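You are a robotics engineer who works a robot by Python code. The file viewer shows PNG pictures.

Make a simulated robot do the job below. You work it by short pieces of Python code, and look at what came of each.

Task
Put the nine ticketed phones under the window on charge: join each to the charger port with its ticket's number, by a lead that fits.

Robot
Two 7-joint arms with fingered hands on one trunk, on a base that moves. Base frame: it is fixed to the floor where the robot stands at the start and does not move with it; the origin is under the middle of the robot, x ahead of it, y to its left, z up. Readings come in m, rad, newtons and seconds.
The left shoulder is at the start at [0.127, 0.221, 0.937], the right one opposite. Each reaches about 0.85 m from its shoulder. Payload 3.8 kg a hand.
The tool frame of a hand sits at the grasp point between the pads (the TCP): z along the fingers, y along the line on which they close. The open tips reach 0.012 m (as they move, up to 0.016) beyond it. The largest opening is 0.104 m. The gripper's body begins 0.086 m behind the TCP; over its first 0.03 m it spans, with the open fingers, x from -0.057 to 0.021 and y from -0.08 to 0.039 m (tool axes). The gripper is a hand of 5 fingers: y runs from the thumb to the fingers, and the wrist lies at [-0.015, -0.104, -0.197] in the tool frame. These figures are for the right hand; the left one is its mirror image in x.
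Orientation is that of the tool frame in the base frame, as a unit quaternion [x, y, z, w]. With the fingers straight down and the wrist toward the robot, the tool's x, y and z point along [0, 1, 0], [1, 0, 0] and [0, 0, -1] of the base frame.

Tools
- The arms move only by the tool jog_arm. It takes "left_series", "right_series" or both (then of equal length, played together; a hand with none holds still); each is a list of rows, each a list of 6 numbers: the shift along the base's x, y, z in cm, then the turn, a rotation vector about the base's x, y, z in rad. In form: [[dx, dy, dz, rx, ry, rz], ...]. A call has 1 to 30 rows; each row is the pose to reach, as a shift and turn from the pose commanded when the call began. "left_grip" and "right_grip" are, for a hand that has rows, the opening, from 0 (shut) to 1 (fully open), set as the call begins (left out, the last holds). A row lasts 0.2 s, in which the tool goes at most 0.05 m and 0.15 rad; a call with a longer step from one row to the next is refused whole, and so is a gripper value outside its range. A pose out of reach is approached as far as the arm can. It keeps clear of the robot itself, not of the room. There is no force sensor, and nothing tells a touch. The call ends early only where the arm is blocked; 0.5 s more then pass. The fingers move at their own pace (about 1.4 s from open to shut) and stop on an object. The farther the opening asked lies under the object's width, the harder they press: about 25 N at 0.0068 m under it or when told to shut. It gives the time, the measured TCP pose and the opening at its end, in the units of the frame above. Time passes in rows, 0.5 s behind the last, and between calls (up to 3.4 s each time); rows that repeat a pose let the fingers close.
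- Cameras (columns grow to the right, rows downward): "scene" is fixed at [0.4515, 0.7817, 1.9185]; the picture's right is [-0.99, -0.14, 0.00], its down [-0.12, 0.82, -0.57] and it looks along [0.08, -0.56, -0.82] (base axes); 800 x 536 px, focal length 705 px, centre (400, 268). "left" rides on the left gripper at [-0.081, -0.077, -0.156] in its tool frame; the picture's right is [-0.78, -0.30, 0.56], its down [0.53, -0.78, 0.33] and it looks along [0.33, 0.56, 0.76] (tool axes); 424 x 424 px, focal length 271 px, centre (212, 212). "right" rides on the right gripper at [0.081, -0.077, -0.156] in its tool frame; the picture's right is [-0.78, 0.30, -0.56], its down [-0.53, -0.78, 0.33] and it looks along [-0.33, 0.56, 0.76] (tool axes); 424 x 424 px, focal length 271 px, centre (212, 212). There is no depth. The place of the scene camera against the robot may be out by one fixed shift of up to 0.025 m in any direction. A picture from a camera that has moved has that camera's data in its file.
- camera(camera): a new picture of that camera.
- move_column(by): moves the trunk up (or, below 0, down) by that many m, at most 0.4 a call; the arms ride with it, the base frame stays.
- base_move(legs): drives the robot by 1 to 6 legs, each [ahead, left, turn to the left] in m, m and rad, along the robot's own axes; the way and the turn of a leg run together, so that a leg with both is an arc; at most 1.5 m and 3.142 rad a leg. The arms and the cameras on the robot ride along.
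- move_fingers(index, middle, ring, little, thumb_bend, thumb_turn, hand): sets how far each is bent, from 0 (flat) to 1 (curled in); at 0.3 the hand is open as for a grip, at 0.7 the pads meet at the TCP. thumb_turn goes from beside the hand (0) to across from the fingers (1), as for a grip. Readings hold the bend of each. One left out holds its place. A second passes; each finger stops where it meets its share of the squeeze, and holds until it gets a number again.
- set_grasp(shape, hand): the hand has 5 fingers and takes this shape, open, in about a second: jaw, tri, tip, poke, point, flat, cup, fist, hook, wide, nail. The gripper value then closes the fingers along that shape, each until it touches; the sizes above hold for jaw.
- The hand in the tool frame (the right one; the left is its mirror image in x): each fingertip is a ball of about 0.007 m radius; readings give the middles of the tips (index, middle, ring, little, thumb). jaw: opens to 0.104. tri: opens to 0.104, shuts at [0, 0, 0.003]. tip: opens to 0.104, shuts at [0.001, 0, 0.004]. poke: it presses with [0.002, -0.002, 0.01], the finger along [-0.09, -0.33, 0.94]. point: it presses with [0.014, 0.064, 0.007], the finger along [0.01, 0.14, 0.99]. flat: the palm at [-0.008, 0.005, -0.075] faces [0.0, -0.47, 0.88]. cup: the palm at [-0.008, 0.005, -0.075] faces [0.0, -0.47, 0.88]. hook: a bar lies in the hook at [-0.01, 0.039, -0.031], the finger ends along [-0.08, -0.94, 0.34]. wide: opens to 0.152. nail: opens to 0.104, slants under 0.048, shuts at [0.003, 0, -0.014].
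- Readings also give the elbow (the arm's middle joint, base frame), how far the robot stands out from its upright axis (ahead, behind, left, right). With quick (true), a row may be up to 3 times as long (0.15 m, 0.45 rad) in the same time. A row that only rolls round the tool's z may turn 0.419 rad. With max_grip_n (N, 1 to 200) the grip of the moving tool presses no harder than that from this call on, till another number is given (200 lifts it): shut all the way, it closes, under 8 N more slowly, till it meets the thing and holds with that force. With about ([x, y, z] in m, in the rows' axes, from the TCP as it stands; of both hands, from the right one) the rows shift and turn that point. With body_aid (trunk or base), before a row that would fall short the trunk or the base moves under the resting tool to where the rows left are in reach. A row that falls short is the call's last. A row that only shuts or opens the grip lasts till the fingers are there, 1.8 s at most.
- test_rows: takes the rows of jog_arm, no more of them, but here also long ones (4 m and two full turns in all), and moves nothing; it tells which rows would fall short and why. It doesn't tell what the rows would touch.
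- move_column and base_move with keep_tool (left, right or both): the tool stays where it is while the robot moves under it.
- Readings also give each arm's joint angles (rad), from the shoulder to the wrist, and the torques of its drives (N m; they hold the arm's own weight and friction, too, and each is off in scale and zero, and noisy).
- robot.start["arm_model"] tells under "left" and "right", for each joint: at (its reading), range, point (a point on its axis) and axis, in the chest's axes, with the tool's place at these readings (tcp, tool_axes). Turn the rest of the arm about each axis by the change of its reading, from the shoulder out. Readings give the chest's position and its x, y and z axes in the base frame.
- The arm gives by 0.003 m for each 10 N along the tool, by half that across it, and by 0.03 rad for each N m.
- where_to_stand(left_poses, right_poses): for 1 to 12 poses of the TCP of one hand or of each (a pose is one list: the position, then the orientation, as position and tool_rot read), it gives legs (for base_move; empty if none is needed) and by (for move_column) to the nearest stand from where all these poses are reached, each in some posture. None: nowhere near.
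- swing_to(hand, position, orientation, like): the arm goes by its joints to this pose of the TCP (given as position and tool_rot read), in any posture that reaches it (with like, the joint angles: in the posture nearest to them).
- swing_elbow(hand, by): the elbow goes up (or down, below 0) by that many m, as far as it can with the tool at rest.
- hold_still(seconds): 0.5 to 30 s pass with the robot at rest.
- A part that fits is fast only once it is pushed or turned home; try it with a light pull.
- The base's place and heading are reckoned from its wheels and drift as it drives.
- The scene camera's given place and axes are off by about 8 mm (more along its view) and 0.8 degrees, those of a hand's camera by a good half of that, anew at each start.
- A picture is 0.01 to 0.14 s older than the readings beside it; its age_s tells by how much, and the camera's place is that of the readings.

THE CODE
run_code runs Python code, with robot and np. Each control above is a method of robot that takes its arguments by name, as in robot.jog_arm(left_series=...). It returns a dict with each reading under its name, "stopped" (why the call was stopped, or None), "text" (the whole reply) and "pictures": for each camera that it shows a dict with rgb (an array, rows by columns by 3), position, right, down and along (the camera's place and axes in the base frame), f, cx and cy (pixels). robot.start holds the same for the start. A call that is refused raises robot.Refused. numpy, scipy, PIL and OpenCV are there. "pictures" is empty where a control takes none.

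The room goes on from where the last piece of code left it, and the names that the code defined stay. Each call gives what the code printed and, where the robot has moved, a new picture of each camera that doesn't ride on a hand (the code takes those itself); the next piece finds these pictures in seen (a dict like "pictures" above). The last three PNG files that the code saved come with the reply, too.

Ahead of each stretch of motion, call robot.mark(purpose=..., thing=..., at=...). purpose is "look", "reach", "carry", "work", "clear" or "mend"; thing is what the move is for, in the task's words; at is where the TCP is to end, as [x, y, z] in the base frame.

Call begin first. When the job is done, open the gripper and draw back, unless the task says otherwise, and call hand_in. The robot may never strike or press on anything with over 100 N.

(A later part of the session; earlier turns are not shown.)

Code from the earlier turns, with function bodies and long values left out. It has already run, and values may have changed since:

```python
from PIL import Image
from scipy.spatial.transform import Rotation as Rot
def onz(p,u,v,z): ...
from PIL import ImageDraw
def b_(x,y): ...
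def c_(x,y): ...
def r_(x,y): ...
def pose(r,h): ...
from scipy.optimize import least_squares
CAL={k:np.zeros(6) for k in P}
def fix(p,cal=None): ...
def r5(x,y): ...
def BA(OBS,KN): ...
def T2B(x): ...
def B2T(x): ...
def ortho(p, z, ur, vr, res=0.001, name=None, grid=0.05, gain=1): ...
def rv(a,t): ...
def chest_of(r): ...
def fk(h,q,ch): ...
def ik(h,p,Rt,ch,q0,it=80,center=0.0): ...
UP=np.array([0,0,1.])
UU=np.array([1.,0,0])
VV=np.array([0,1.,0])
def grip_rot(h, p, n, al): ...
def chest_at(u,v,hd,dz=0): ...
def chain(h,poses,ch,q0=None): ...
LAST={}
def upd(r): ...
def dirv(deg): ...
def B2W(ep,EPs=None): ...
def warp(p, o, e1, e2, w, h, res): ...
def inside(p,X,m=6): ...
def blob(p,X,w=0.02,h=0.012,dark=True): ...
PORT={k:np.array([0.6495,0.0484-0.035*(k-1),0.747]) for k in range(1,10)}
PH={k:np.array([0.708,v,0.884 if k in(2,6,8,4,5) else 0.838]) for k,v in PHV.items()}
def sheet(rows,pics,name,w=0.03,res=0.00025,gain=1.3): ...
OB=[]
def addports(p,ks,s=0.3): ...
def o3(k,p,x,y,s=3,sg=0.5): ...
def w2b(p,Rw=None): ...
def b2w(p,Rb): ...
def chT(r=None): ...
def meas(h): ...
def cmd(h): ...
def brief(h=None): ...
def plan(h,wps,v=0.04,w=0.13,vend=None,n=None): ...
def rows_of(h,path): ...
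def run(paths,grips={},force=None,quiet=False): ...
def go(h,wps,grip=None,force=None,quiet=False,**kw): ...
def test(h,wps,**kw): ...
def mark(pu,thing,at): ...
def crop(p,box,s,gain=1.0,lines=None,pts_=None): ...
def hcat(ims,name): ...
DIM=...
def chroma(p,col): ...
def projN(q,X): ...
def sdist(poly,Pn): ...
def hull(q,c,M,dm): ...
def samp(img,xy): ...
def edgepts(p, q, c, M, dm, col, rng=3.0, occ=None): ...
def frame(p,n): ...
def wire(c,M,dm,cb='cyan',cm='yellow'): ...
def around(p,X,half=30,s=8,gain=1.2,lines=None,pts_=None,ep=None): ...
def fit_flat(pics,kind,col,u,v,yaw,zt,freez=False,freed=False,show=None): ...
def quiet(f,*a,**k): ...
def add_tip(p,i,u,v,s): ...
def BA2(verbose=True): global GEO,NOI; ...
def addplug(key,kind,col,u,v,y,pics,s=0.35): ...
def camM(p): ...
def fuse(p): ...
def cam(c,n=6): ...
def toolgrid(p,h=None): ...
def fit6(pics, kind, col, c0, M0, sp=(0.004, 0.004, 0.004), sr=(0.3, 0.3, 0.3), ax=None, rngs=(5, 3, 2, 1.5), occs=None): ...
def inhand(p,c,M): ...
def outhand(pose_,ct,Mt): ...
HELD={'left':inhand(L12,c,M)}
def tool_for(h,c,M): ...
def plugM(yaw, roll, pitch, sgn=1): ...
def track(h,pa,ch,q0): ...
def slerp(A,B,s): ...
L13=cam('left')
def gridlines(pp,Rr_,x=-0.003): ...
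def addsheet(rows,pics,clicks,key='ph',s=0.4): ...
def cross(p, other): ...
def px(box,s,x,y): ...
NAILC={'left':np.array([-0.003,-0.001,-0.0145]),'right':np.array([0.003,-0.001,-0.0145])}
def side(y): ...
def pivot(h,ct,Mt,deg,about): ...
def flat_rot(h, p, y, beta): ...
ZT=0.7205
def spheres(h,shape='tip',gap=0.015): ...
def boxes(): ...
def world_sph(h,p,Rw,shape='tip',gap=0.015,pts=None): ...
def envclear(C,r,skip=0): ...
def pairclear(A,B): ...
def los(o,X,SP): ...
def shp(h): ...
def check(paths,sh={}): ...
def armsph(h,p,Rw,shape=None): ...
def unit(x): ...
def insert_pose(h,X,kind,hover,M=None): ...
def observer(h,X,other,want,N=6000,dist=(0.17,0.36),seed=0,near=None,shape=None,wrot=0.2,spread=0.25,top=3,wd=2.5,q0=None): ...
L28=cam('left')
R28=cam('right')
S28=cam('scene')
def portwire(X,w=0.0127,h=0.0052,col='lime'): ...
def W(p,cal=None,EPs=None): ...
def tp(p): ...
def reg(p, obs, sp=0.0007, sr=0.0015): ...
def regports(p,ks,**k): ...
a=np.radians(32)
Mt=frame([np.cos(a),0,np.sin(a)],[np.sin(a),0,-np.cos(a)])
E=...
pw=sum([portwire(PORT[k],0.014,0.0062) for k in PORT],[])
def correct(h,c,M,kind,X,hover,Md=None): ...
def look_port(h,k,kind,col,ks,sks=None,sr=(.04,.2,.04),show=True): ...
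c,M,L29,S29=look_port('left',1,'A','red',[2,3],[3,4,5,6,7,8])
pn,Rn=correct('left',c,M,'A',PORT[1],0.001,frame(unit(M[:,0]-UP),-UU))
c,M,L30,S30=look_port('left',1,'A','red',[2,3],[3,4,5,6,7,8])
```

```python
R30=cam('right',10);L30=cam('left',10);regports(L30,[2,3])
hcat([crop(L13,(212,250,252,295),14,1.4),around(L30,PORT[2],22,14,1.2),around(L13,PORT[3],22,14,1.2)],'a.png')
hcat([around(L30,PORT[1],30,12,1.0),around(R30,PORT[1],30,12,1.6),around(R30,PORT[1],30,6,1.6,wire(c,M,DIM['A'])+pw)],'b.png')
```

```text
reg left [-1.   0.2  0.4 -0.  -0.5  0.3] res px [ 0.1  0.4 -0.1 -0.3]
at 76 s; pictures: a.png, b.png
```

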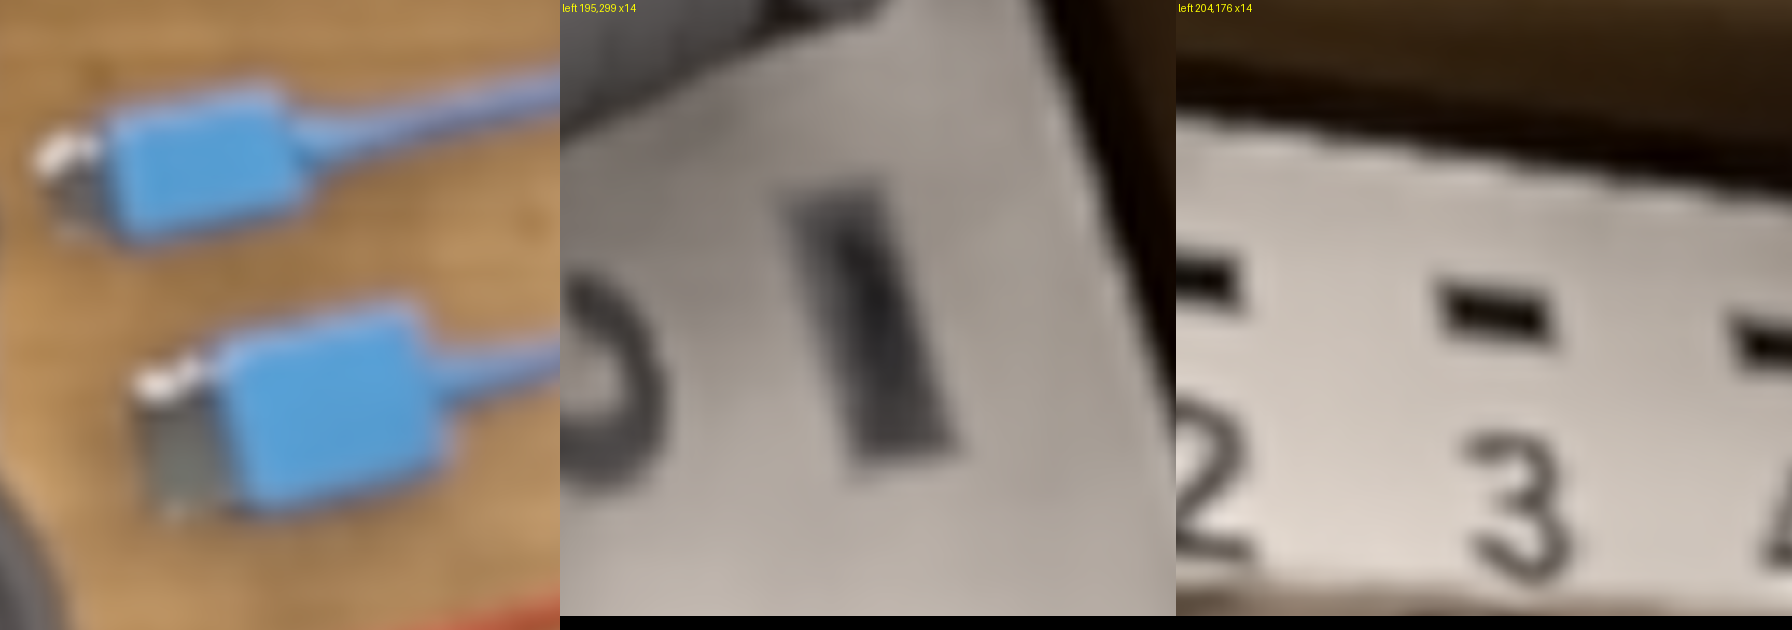

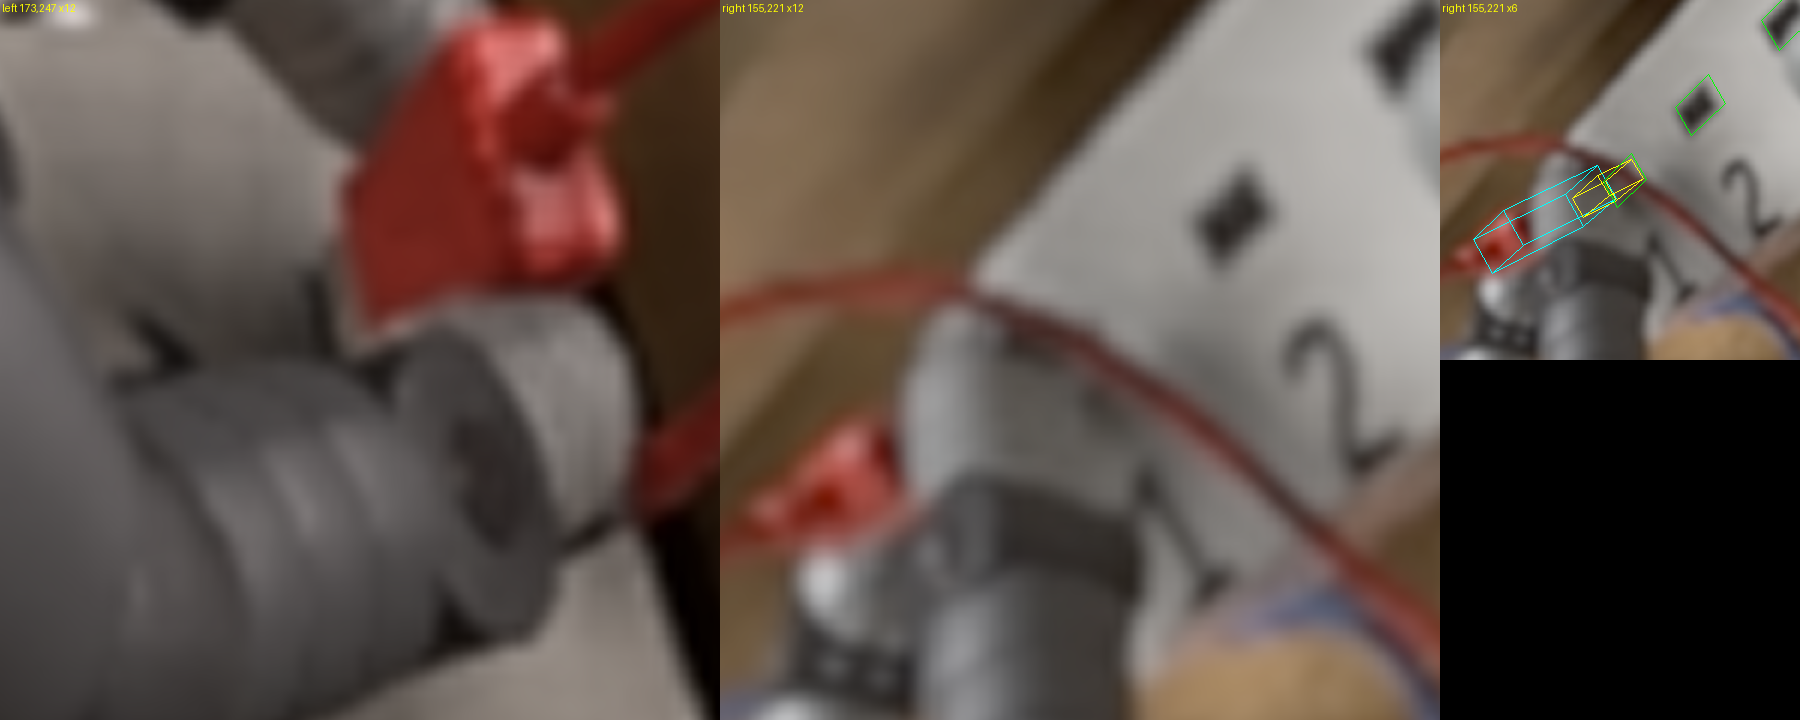

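```python
def force(h,tq0,X=None,tq=None):
    q=np.array(LAST[h+'_joint angles']);x,Rm,pts,ax=fk(h,q,chT());X=x if X is None else X
    J=np.cross(ax,X-pts);d=np.array(tq if tq is not None else LAST[h+'_joint torques'])-tq0;w=1/np.array([.6,.6,.4,.4,.2,.2,.1])
    F=np.linalg.lstsq(-J*w[:,None],d*w,rcond=None)[0];return np.round(F,1),np.round(d+J@F,2)
TQ0=np.array([14.72,1.01,7.58,-2.41,-0.85,0.73,-0.11])
print(force('left',TQ0,PORT[1]))
q=W(L30);box=(173,247)
for nm,(x,y) in {'port front-far':(308,272),'port front':(322,335),'shell far':(335,268),'shell':(350,340)}.items():
    print(nm,np.round(1e3*(onz(q,*px(box,12,x,y),PORT[1][2])-PORT[1]),1))
def topview(p,X,w=0.03,res=0.00006,gain=1.0,outl=(0.014,0.0062)):
    a=warp(p,X,-VV,UU,w,w*0.7,res);a=255*(a/255)**(1/gain);im=Image.fromarray(a.astype(np.uint8));d=ImageDraw.Draw(im);cx,cy=im.width/2,im.height/2
    for sx in(-1,1):
        for sy in(-1,1):
            x,y=cx+sx*outl[0]/2/res,cy+sy*outl[1]/2/res;d.line([(x,y),(x+sx*10,y)],fill='lime');d.line([(x,y),(x,y+sy*10)],fill='lime')
    return im
hcat([topview(L30,PORT[1]),topview(L30,PORT[2]),topview(L29,PORT[1])],'a.png')
```

```text
(array([-0.4,  0.4,  7.4]), array([ 0.36, -0.32, -0.15, -0.1 ,  0.09, -0.03,  0.03]))
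port front-far [-2.6  6.8  0. ]
port front [-2.9  2.2  0. ]
shell far [-0.6  6.9  0. ]
shell [-1.   1.7  0. ]
at 76 s; pictures: a.png
```

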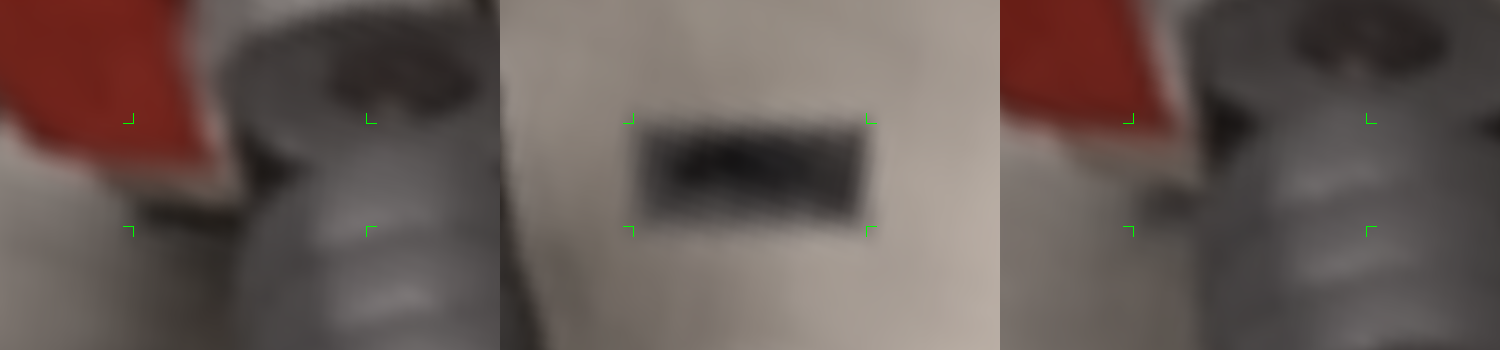

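```python
pc,Rc=cmd('left');d=np.array([-0.0007,-0.0002,0])
r=run({'left':[(pc+[0,0,0.003],Rc),(pc+[0,0,0.0055],Rc),(pc+d+[0,0,0.0055],Rc),(pc+d+[0,0,0.0035],Rc),(pc+d+[0,0,0.001],Rc),(pc+d+[0,0,-0.001],Rc)]},{'left':0.0},force=25)
print(force('left',TQ0,PORT[1]))
c,M,L31,S31=look_port('left',1,'A','red',[2,3],[3,4,5,6,7,8]);topview(L31,PORT[1]).save('b.png')
```

```text
left at [0.6408 0.048  0.7683] off mm [-0.2 -1.2  2.5] mrad [-1. -7. -2.] gap 0.0081 idx [-0.0009  0.0107  0.0041] thb [ 0.0009 -0.0141  0.0034] q [ 2.21  0.16 -2.    1.74 -2.27  1.91  0.36] tq [11.28  0.8   5.51 -1.04  0.11  0.02 -0.28]
(array([ 0.4, -0.1,  6.4]), array([-0.05,  0.03, -0.45,  0.52, -0.19,  0.  ,  0.08]))
reg left [-0.6 -0.1  0.4  0.2 -0.5  0.2] res px [-0.   0.2 -0.1 -0.2]
in hand [-0.0025 -0.0013  0.0037] alpha 33.8 axis [ 0.0404  0.015  -0.9991] n [-0.999   0.0176 -0.0401] tip mm [ 0.1 -1.1 -2.3]
at 78 s; pictures: scene, a.png, b.png
```

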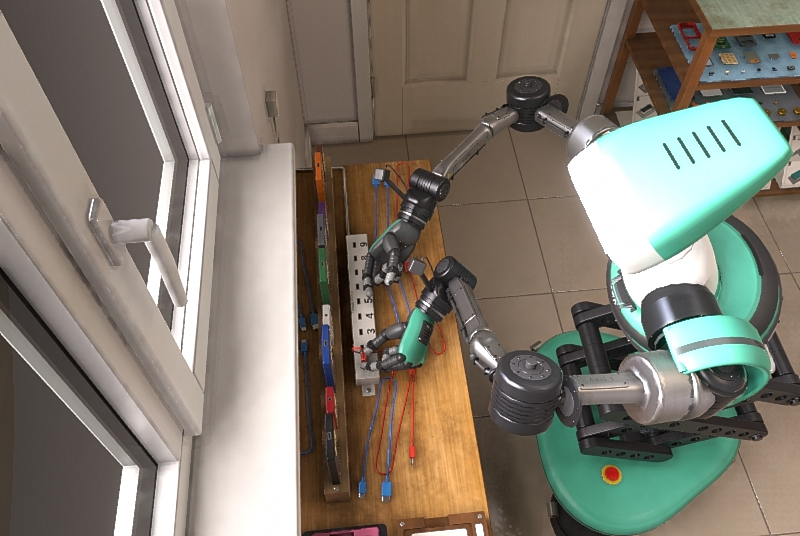

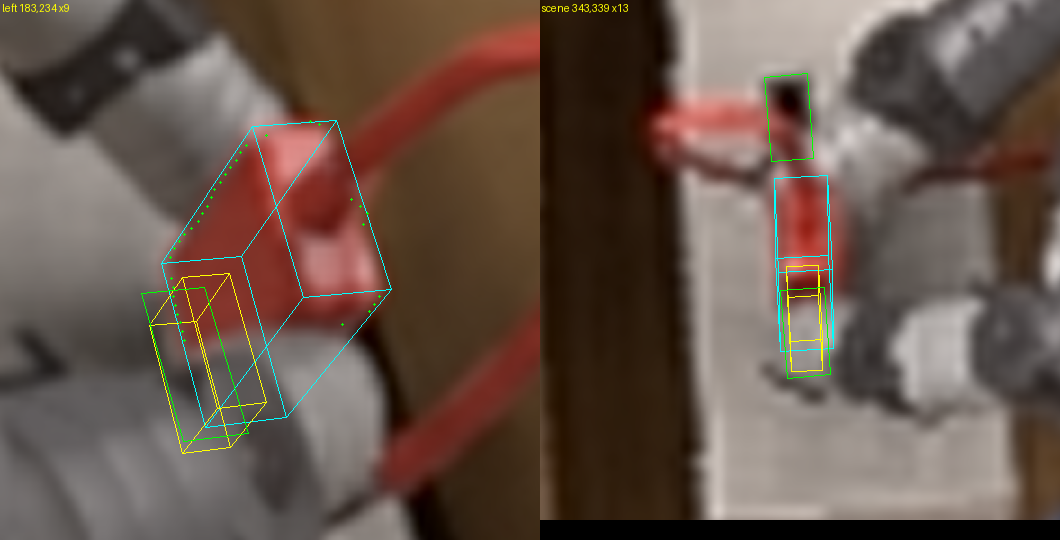

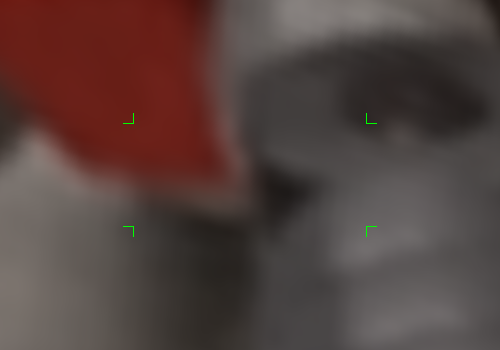

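```python
pc,Rc=cmd('left')
r=go('left',[(pc+[0.0002,0.0004,-0.0065],Rc)],v=0.002)
print(force('left',TQ0,PORT[1]))
c,M,L32,S32=look_port('left',1,'A','red',[2,3],[3,4,5,6,7,8]);topview(L32,PORT[1]).save('b.png')
```

```text
left at [0.6405 0.05   0.7649] off mm [-0.6  0.4  5.6] mrad [ 1. -9. -1.] gap 0.0073 idx [-0.0014  0.0109  0.0042] thb [-0.0024 -0.0137  0.0024] q [ 2.2   0.16 -2.01  1.74 -2.28  1.91  0.37] tq [ 8.24 -0.25  4.43 -1.08  1.02 -1.   -0.52]
(array([-1.3,  1. , 12.7]), array([-0.13, -0.56, -0.29, -0.02, -0.05,  0.05,  0.08]))
reg left [-0.3  0.6  0.2 -0.4 -0.2  0.2] res px [ 0.1  0.6 -0.1 -0.2]
in hand [-0.0048 -0.0008  0.0027] alpha 32.6 axis [ 0.0255 -0.0765 -0.9967] n [-0.9996  0.0133 -0.0266] tip mm [-0.8 -1.4 -3.3]
at 79 s; pictures: scene, a.png, b.png
```

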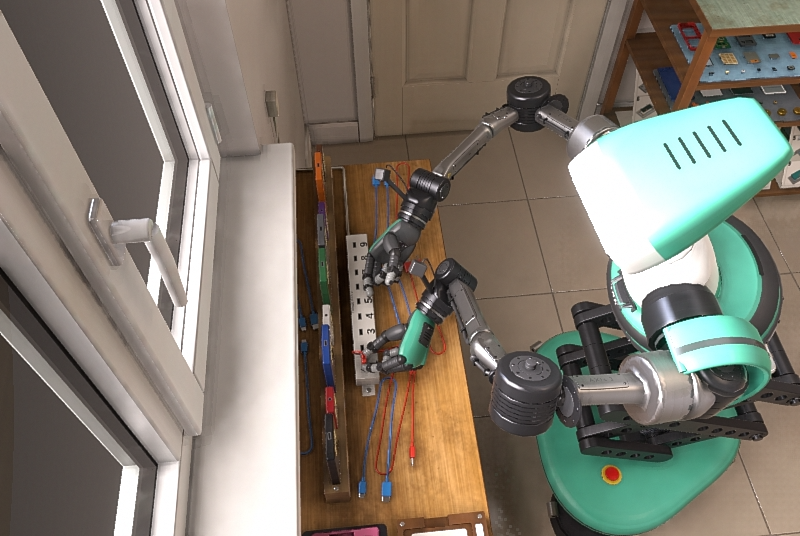

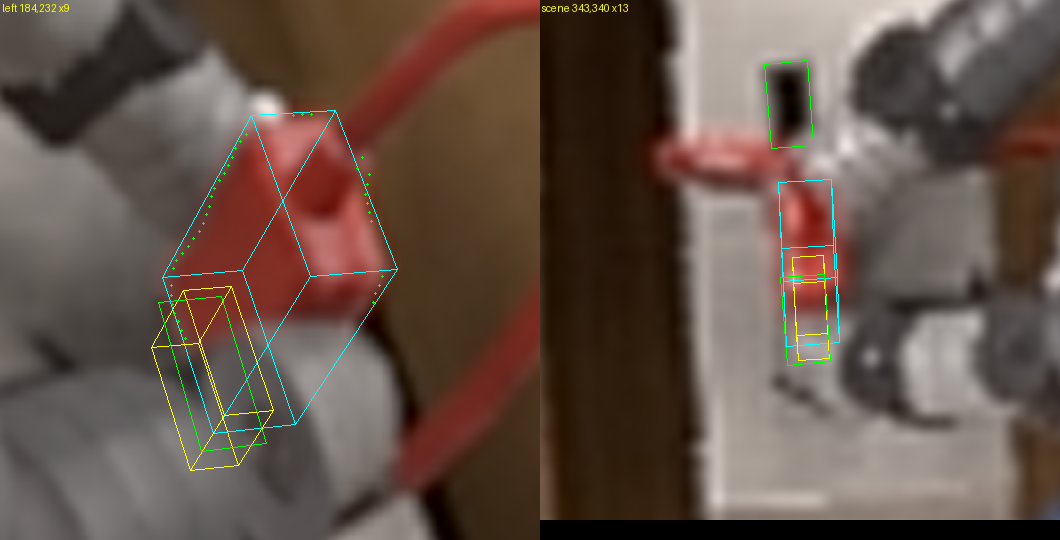

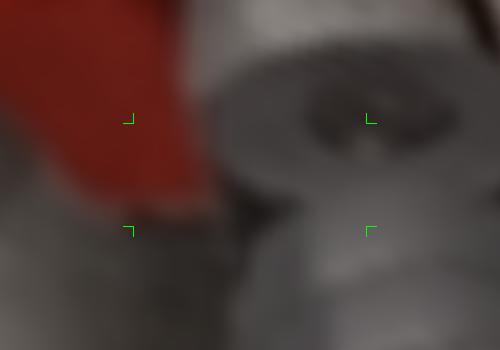

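```python
pc,Rc=cmd('left');pm,_=tp(L32)
dR=Rot.from_rotvec([0.07,0,0]);tip=PORT[1]-[0,0,0.003]
pn=pc+dR.apply(pm-tip)-(pm-tip)+[0.0003,0.0005,-0.002]
r=go('left',[(pn,dR*Rc)],v=0.001,w=0.025)
print(force('left',TQ0,PORT[1]))
HELD['left']=inhand(L32,c,M)
c,M,L33,S33=look_port('left',1,'A','red',[2,3],[3,4,5,6,7,8],sr=(.05,.2,.1));topview(L33,PORT[1]).save('b.png')
```

```text
left at [0.6403 0.0491 0.7625] off mm [-1.1  0.2  5.2] mrad [-5. -5.  0.] gap 0.0073 idx [-0.0014  0.0109  0.0042] thb [-0.0024 -0.0137  0.0024] q [ 2.2   0.12 -2.04  1.7  -2.28  1.94  0.34] tq [10.   -0.07  4.93 -1.33  0.45 -0.52 -0.43]
(array([-1. ,  0.3,  9.4]), array([ 0.01, -0.76, -0.57,  0.09, -0.14,  0.06,  0.04]))
reg left [-0.2  0.4  0.5 -0.2 -0.1  0.2] res px [ 0.3  1.1 -0.3 -0.3]
in hand [-0.0048 -0.0009  0.0027] alpha 31.6 axis [ 0.0059 -0.0489 -0.9988] n [-1.      0.0028 -0.006 ] tip mm [-0.7 -2.1 -6.6]
at 80 s; pictures: scene, a.png, b.png
```

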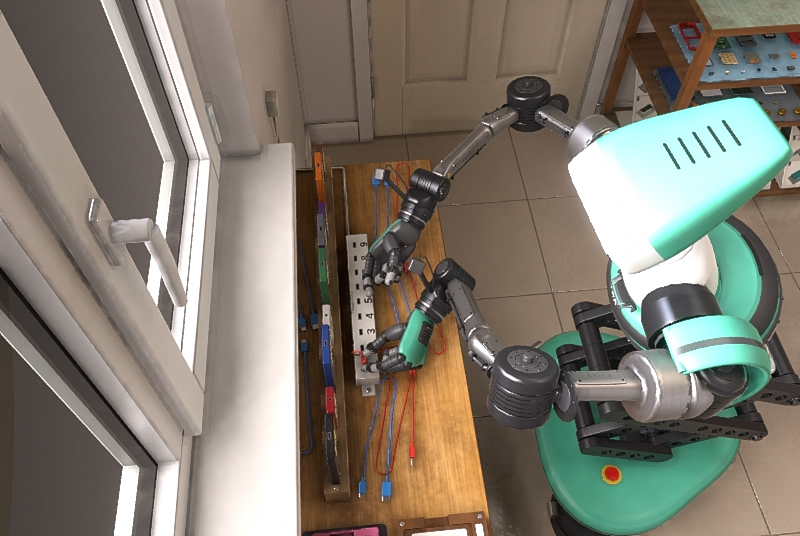

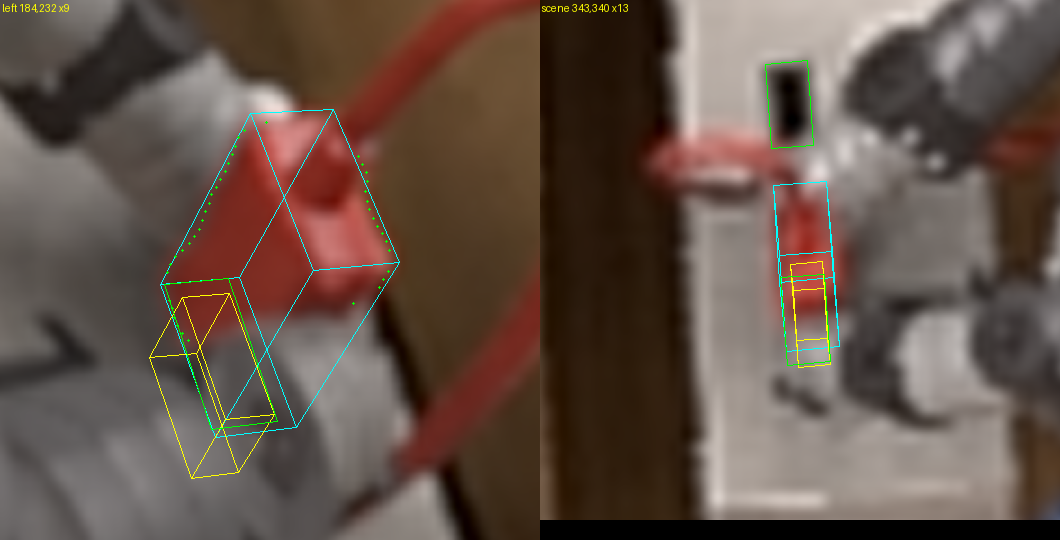

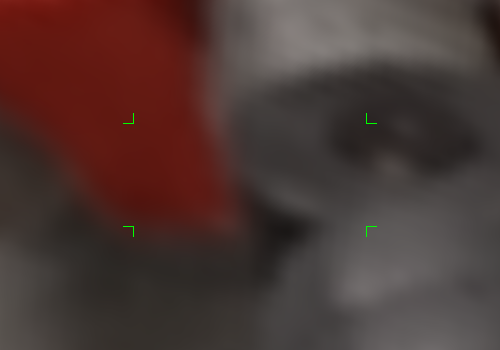

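```python
pc,Rc=cmd('left')
r=go('left',[(pc+[0.0003,0.0,-0.0045],Rc)],v=0.0015)
print(force('left',TQ0,PORT[1]))
c,M,L34,S34=look_port('left',1,'A','red',[2,3],[3,4,5,6,7,8],sr=(.05,.2,.1));topview(L34,PORT[1]).save('b.png')
```

```text
left at [0.6403 0.0487 0.7597] off mm [-1.4 -0.1  6.9] mrad [ -1. -13.   0.] gap 0.0071 idx [-0.0014  0.0109  0.0042] thb [-0.0039 -0.0128  0.0031] q [ 2.19  0.12 -2.04  1.7  -2.28  1.94  0.34] tq [ 7.88  0.84  3.27 -0.49  1.47 -1.37 -0.56]
(array([-1.8, -0.4, 15.3]), array([ 0.78, -0.14, -0.71,  0.54, -0.04, -0.11,  0.12]))
reg left [ 0.5  0.1  0.6  0.   0.4 -0.1] res px [ 0.3  0.6 -0.1 -0.4]
in hand [-0.0054 -0.0008  0.0025] alpha 31.2 axis [ 0.0073 -0.0417 -0.9991] n [-1.     -0.0063 -0.0071] tip mm [-0.2 -1.9 -7.9]
at 82 s; pictures: scene, a.png, b.png
```

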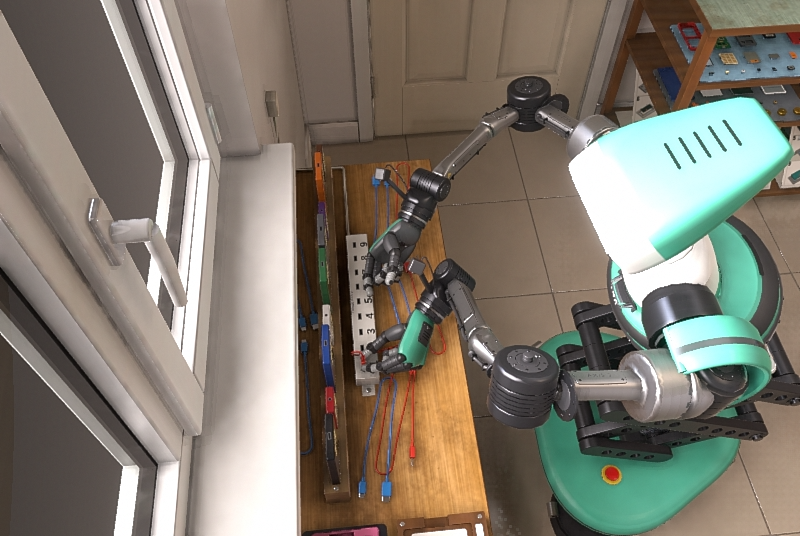

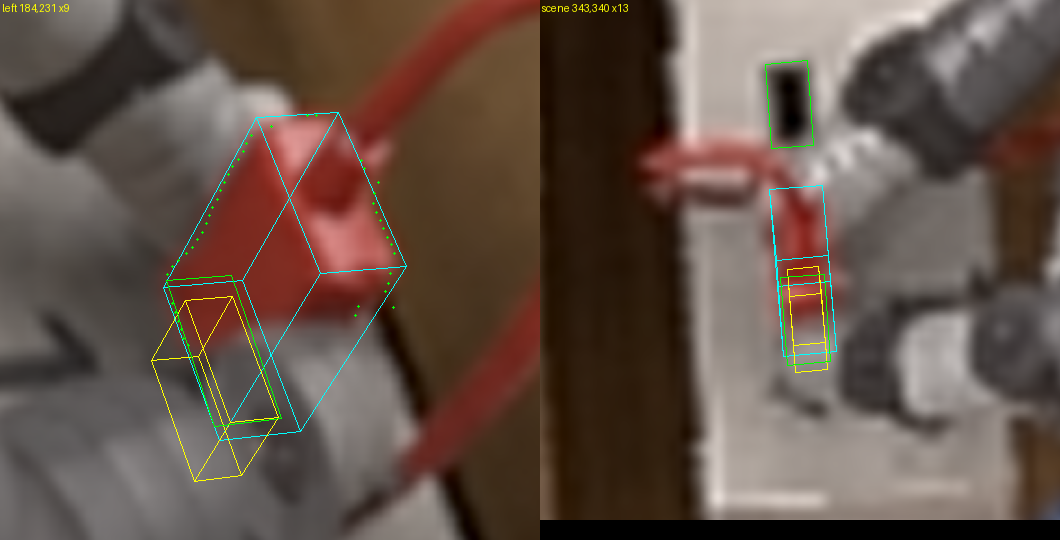

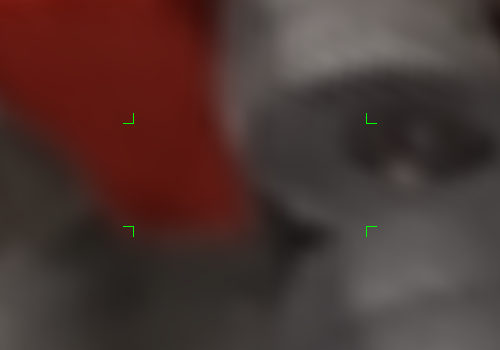

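```python
pc,Rc=cmd('left')
r=go('left',[(pc+[0,0,0.0105],Rc)],v=0.004)
print(force('left',TQ0,PORT[1]))
c,M,L35,S35=look_port('left',1,'A','red',[2,3],[3,4,5,6,7,8],sr=(.05,.2,.1),show=False);hcat([topview(p,PORT[1]) for p in(L34,L35)],'b.png')
```

```text
left at [0.6409 0.0487 0.7621] off mm [-0.8 -0.2 -1.2] mrad [-4.  2. -4.] gap 0.0072 idx [-0.001   0.0107  0.0039] thb [-0.0025 -0.0127  0.0033] q [ 2.2   0.13 -2.03  1.71 -2.27  1.94  0.33] tq [15.51  2.41  7.03 -3.15 -1.08  1.44 -0.02]
(array([-0.6, -2.8, -1.6]), array([-0.14, -0.05, -0.11,  0.1 , -0.08,  0.03,  0.  ]))
reg left [ 0.1  0.4  0.5 -0.2  0.2  0.1] res px [ 0.6  1.4 -0.3 -0.3]
in hand [-0.0028 -0.0011  0.0036] alpha 31.0 axis [-0.0128 -0.0222 -0.9997] n [-0.9999 -0.0001  0.0128] tip mm [-0.1 -1.3 -8.8]
at 83 s; pictures: scene, b.png
```

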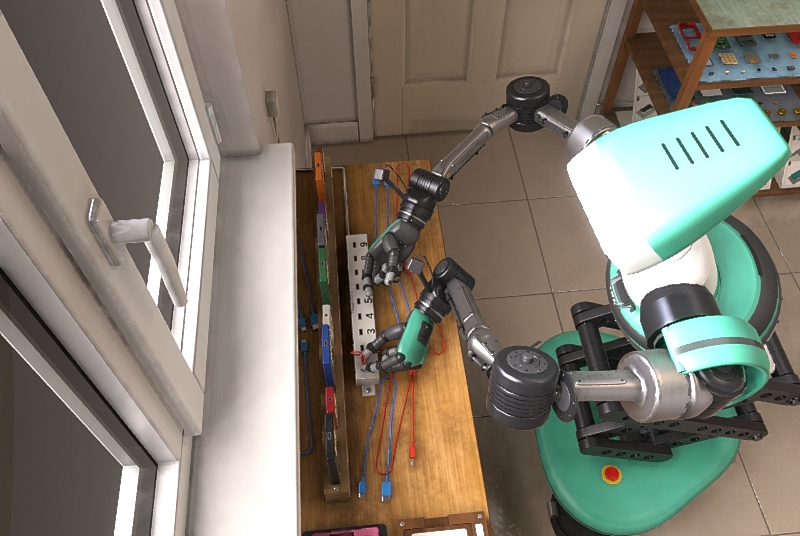

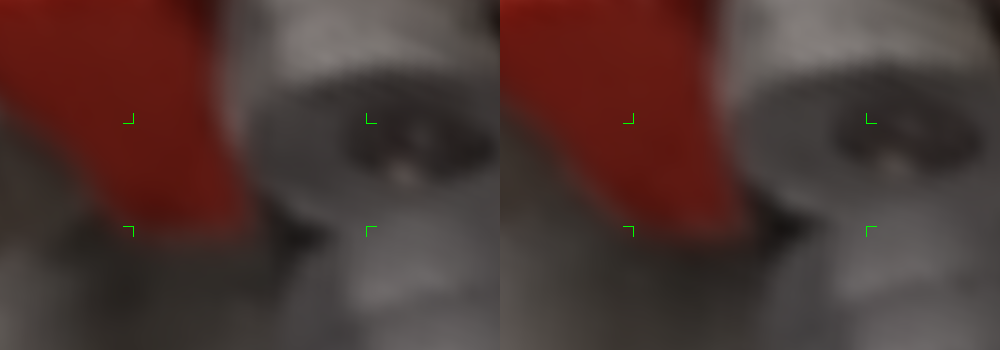

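```python
pc,Rc=cmd('left')
r=go('left',[(pc+[0,0,0.002],Rc)],v=0.004)
print(force('left',TQ0,PORT[1]))
c,M,L36,S36=look_port('left',1,'A','red',[2,3],[3,4,5,6,7,8],sr=(.05,.2,.1),show=False);hcat([topview(p,PORT[1]) for p in(L35,L36)],'b.png')
def ortho2(p,z,ur,vr,res,grid=0.05,gain=1.2):
    o=np.array([np.mean(ur),np.mean(vr),z]);a=warp(p,o,-VV,UU,vr[1]-vr[0],ur[1]-ur[0],res);im=Image.fromarray((255*(a/255)**(1/gain)).astype(np.uint8));dr=ImageDraw.Draw(im)
    for u in np.arange(np.ceil(ur[0]/grid)*grid,ur[1],grid):
        y=(ur[1]-u)/res;dr.text((2,y-5),'%.3f'%u,fill='yellow')
        for v in np.arange(np.ceil(vr[0]/grid)*grid,vr[1],grid): x=(vr[1]-v)/res;dr.point([(x,y),(x+1,y),(x-1,y),(x,y+1),(x,y-1)],fill='cyan')
    for v in np.arange(np.ceil(vr[0]/grid)*grid,vr[1],grid): dr.text(((vr[1]-v)/res-14,2),'%.3f'%v,fill='yellow')
    return im
ortho2(S36,0.724,(0.47,0.70),(0.0,0.32),0.0004,0.02).save('a.png')
```

```text
left at [0.6412 0.0474 0.7625] off mm [-0.5 -1.5 -2.8] mrad [-5.  2. -2.] gap 0.0071 idx [-0.001   0.0107  0.0039] thb [-0.0006 -0.0135  0.003 ] q [ 2.2   0.13 -2.03  1.71 -2.27  1.94  0.33] tq [17.55  2.37  7.46 -2.71 -1.56  2.01  0.08]
(array([ 1.3, -2.9, -5.4]), array([ 0.29,  0.01, -0.53,  0.53, -0.2 , -0.01, -0.01]))
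reg left [-0.3  0.3  0.7 -0.1 -0.1  0.3] res px [ 0.5  1.5 -0.5 -0.4]
in hand [-0.0022 -0.0012  0.004 ] alpha 31.5 axis [-0.0045 -0.0204 -0.9998] n [-1.     -0.0001  0.0045] tip mm [ 0.1 -1.5 -8.5]
at 83 s; pictures: scene, b.png, a.png
```

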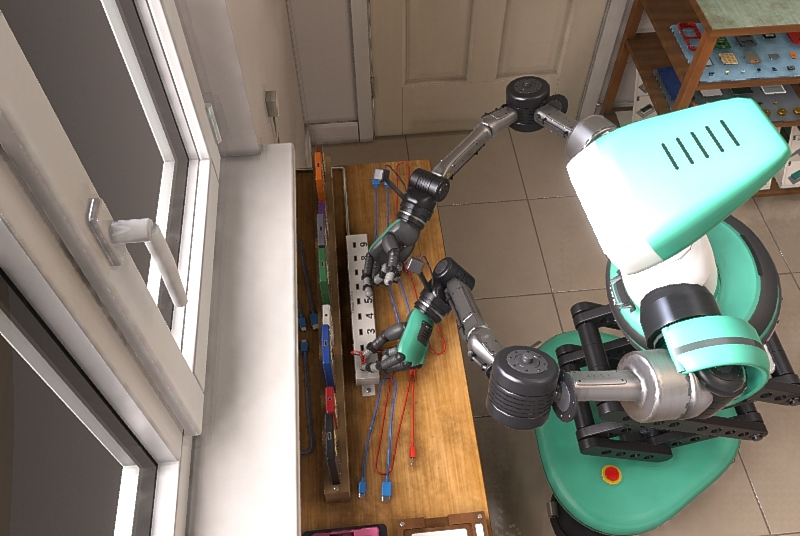

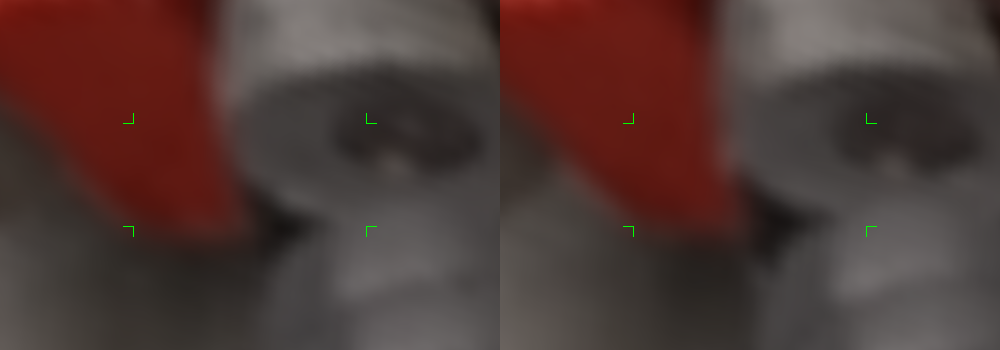

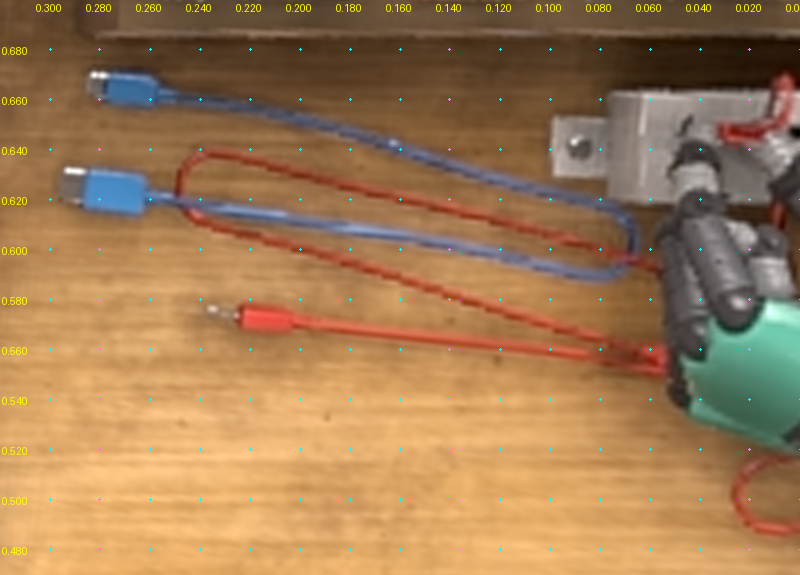

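```python
pc,Rc=cmd('left');pn=pc+[0,0,-0.003]
mark('clear','first red lead, charger plug',pn+Rc.apply([0,0,-0.05]))
r=run({'left':[(pn,Rc),(pn,Rc),(pn+Rc.apply([0,0,-0.01]),Rc),(pn+Rc.apply([0,0,-0.028]),Rc)]},{'left':0.27},quiet=True)
cB=np.array([0.5722,0.213,ZT+0.004]);yB=3
G=grip_rot('left',dirv(yB),UP,18)
pin=cB-dirv(yB)*0.003;pin[2]=ZT+0.009+0.035;t=pin-G.apply(NAILC['left'])
p0,R0=cmd('left');pa=plan('left',[((0.59,0.09,0.82),slerp(R0,G,0.2)),((0.57,0.18,0.80),slerp(R0,G,0.8)),(t+[0,0,0.01],G)]);check({'left':pa})
mark('reach','first red lead, round plug',t-[0,0,0.035])
r=run({'left':pa})
r=upd(robot.set_grasp(shape='nail',hand='left'))
r=go('left',[(t-[0,0,0.021],G)],grip=0.18,n=6)
L37=cam('left');S37=cam('scene');R37=cam('right')
cB,yB,i1=fit_flat([L37],'B','red',cB[0],cB[1],yB,ZT)
hcat([crop(L37,(160,180,290,310),5,1.3,wire(cB,frame(dirv(yB),UP),DIM['B']),toolgrid(L37)),around(R37,PORT[1],40,8,1.4)],'a.png')
```

```text
left n 17 err 0.0000 margin 0.09 |j6| 1.44 body ((0.0403, 8, 'table'), 0) fingers ((0.0249, 3, 'charger'), 0) q [ 2.25  1.04 -1.8   2.17 -2.18  1.44 -2.1 ]
between (0.0689, 0)
left at [0.5733 0.2172 0.7611] off mm [-0.1 -0.1 -0.5] mrad [-2. -1. -3.] gap 0.0298 idx [0.0004 0.0221 0.0038] thb [ 0.0001 -0.0225  0.0027] q [ 2.52  0.98 -2.1   2.17 -2.11  1.31 -2.02] tq [11.85 -1.77  8.41 -1.68 -0.99  0.13  0.09]
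left at [0.5714 0.218  0.7309] off mm [-2.   0.8  0.3] mrad [-4. -2.  0.] gap 0.0193 idx [-0.0025  0.0162 -0.0139] thb [-0.0032 -0.0172 -0.0163] q [ 2.46  0.97 -2.13  2.17 -2.19  1.28 -1.96] tq [11.84 -1.83  7.97 -1.3  -0.89  0.16  0.04]
B red c [0.5736 0.2146 0.7245] yaw 7.9 zt 0.7205 dims [0.02  0.008 0.008] n [54] med 0.44
at 92 s; pictures: scene, a.png
```

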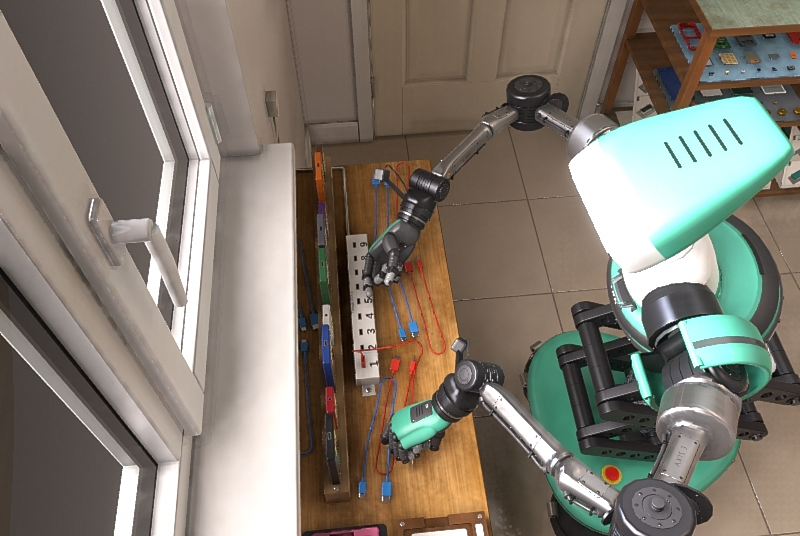

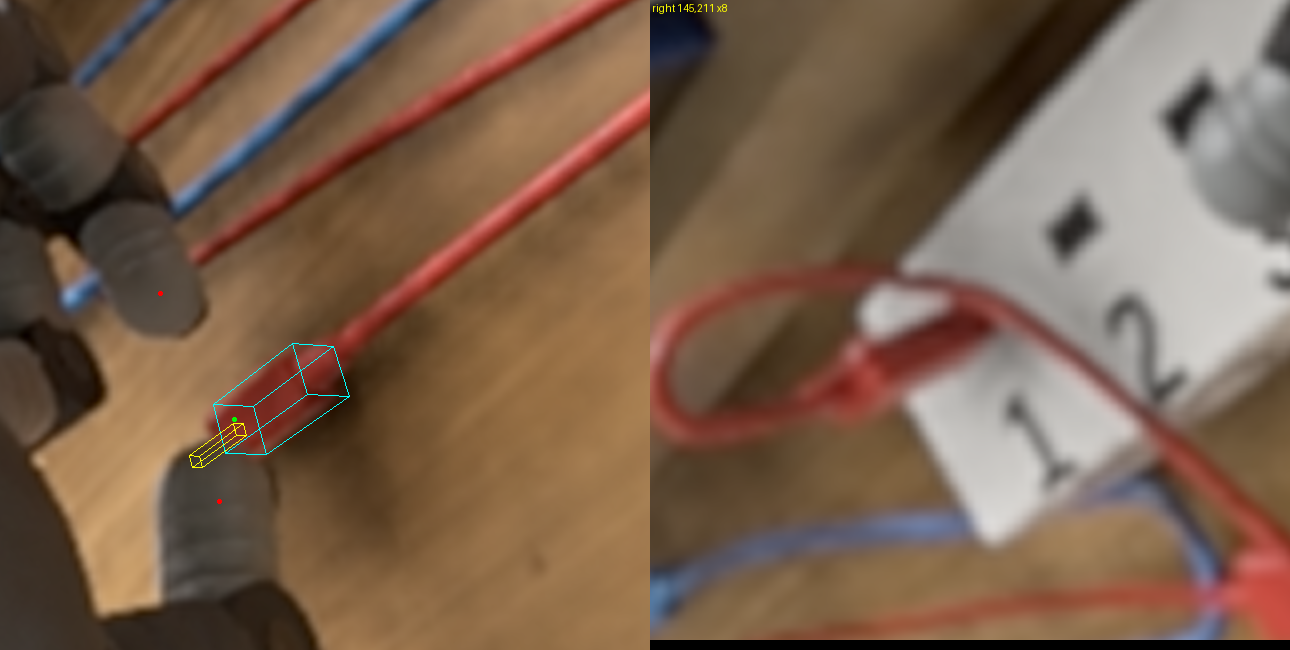

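```python
for rl in(-0.5,0.5):
    M0=frame(dirv(5),UP)@Rot.from_rotvec([rl,0,0]).as_matrix()
    c,M,E,x=fit6([L37],'B','red',np.array([0.5736,0.2146,ZT+0.005]),M0,sp=(.004,.004,.0007),sr=(.5,.1,.2),ax=frame(dirv(5),UP));print(x,c,M[:,0],M[:,2])
around(L37,c,25,12,1.5,wire(c,M,DIM['B']),None,E[0]).save('a.png')
```

```text
[-0.0006  0.001   0.0001  0.2495  0.0249 -0.0168] [0.5726 0.2141 0.7256] [ 0.1117  0.9936 -0.0169] [-0.2447  0.044   0.9686]
[-0.0008  0.0007  0.0001  0.2625 -0.0043 -0.0789] [0.5728 0.2139 0.7256] [ 0.1526  0.9874 -0.0429] [ 0.6864 -0.0747  0.7234]
at 92 s; pictures: a.png
```

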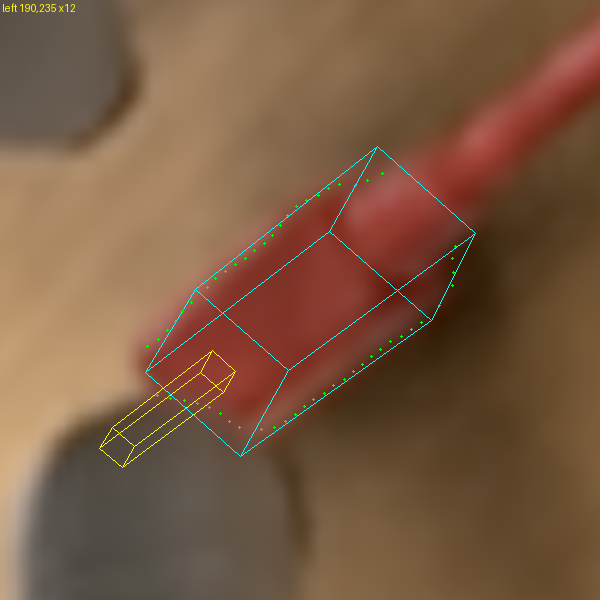

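```python
def descend(h,pic,c,yaw,al,along,lat=0.0,zc=None,press=0.001,v=0.006):
    G=grip_rot(h,dirv(yaw),UP,al);a=np.radians(al)
    pin=np.array(c)+dirv(yaw)*along+lat*UU;pin[2]=ZT+(0.0078*np.cos(a)+0.004*abs(np.sin(a)) if zc is None else zc)
    des=pin-G.apply(NAILC[h]);pm,_=tp(pic);pc,_=cmd(h);t=pc+des-pm;t[2]=des[2]-press
    tq=np.array(LAST[h+'_joint torques']);go(h,[((t[0],t[1],t[2]+0.008),G),(t,G)],v=v);print('force',force(h,tq)[0]);return t,G,tq
t,G,tq=descend('left',L37,[0.5727,0.214,0],6,18,-0.002)
r=run({'left':[(t,G)]*5},{'left':0.0},force=5);print(force('left',tq)[0])
L38=cam('left')
hcat([around(L38,tp(L38)[0],45,7,1.4,None,toolgrid(L38))],'a.png')
```

```text
left at [0.5773 0.2193 0.7148] off mm [ 1.8  0.7 -0.5] mrad [-1.  3.  0.] gap 0.0196 idx [-0.0034  0.0171 -0.0141] thb [-0.0029 -0.0171 -0.015 ] q [ 2.42  0.98 -2.15  2.16 -2.24  1.22 -2.  ] tq [11.8  -2.33  8.   -1.6  -0.85  0.06  0.05]
force [-0.8  0.4  0.6]
left at [0.5772 0.2192 0.7151] off mm [ 1.8  0.6 -0.2] mrad [-2.  1. -0.] gap 0.0065 idx [-0.004   0.0084 -0.0141] thb [-0.0021 -0.0116 -0.0161] q [ 2.42  0.98 -2.15  2.16 -2.24  1.22 -2.  ] tq [11.52 -1.97  7.88 -1.35 -0.8   0.1   0.05]
[-0.2  0.2  0.7]
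at 95 s; pictures: scene, a.png
```

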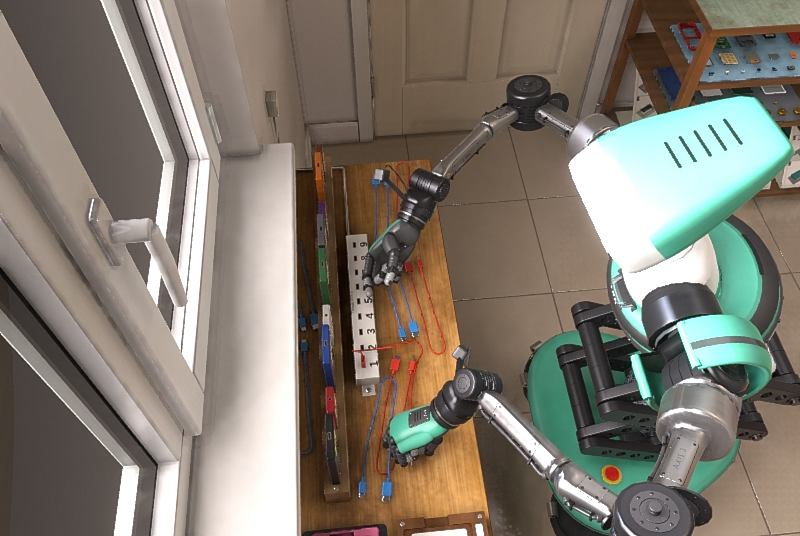

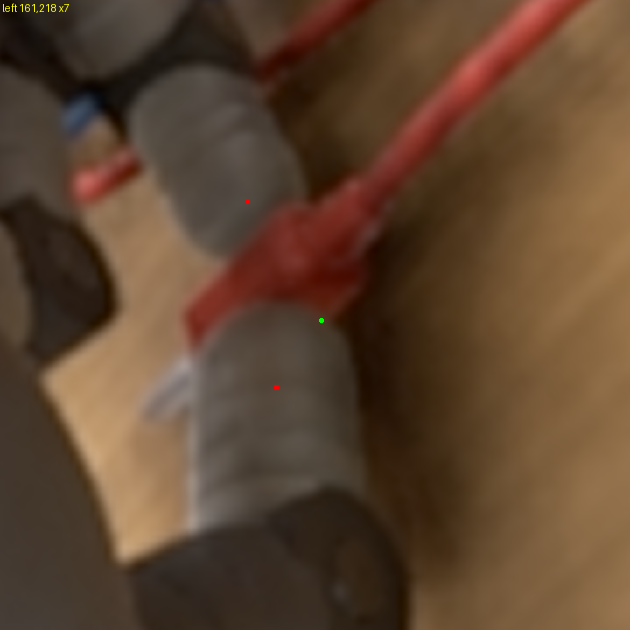

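```python
r=run({'left':[(t-[0,0,0.0025],G)]*2});print(force('left',tq)[0])
mark('carry','first red lead, round plug to phone 1',PH[1]+[0,0,0.03])
r=go('left',[(t+[0,0,0.03],G)],v=0.008)
L39=cam('left')
def held0(h,al,ct): 
    a=np.radians(al);s=1 if h=='left' else -1
    return np.array([s*ct[0],ct[1],ct[2]]),frame([s*np.cos(a),0,np.sin(a)],[s*np.sin(a),0,-np.cos(a)])
c,M,E,x=fit6([L39],'B','red',*outhand(tp(L39),*held0('left',18,(0.0,-0.0012,-0.0105))),sp=(.004,.0007,.004),sr=(.2,.2,.1));print(x,*inhand(L39,c,M))
around(L39,c,35,10,1.4,wire(c,M,DIM['B']),toolgrid(L39),E[0]).save('a.png')
```

```text
left at [0.5775 0.2192 0.7146] off mm [2.1 0.6 1.8] mrad [-3. -1. -1.] gap 0.007 idx [-0.004   0.0084 -0.0141] thb [-0.0021 -0.0116 -0.0161] q [ 2.42  0.98 -2.15  2.16 -2.24  1.22 -2.  ] tq [ 9.7  -2.53  6.77 -1.21 -0.41 -0.15  0.1 ]
[-1.2  1.2  4.9]
left at [0.5749 0.2197 0.7451] off mm [-0.6  1.  -0.2] mrad [-3. -1. -1.] gap 0.0056 idx [-0.0048  0.0092 -0.0127] thb [-0.0031 -0.0122 -0.0149] q [ 2.48  1.   -2.11  2.18 -2.16  1.26 -2.05] tq [11.84 -1.99  8.41 -1.62 -0.83  0.03  0.01]
[-0.0025 -0.0001 -0.     -0.1358  0.0004  0.0212] [-0.0024 -0.0011 -0.0113] [[ 0.9503 -0.062   0.3052]
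 [-0.0211 -0.9906 -0.1354]
 [ 0.3107  0.1222 -0.9426]]
at 97 s; pictures: scene, a.png
```

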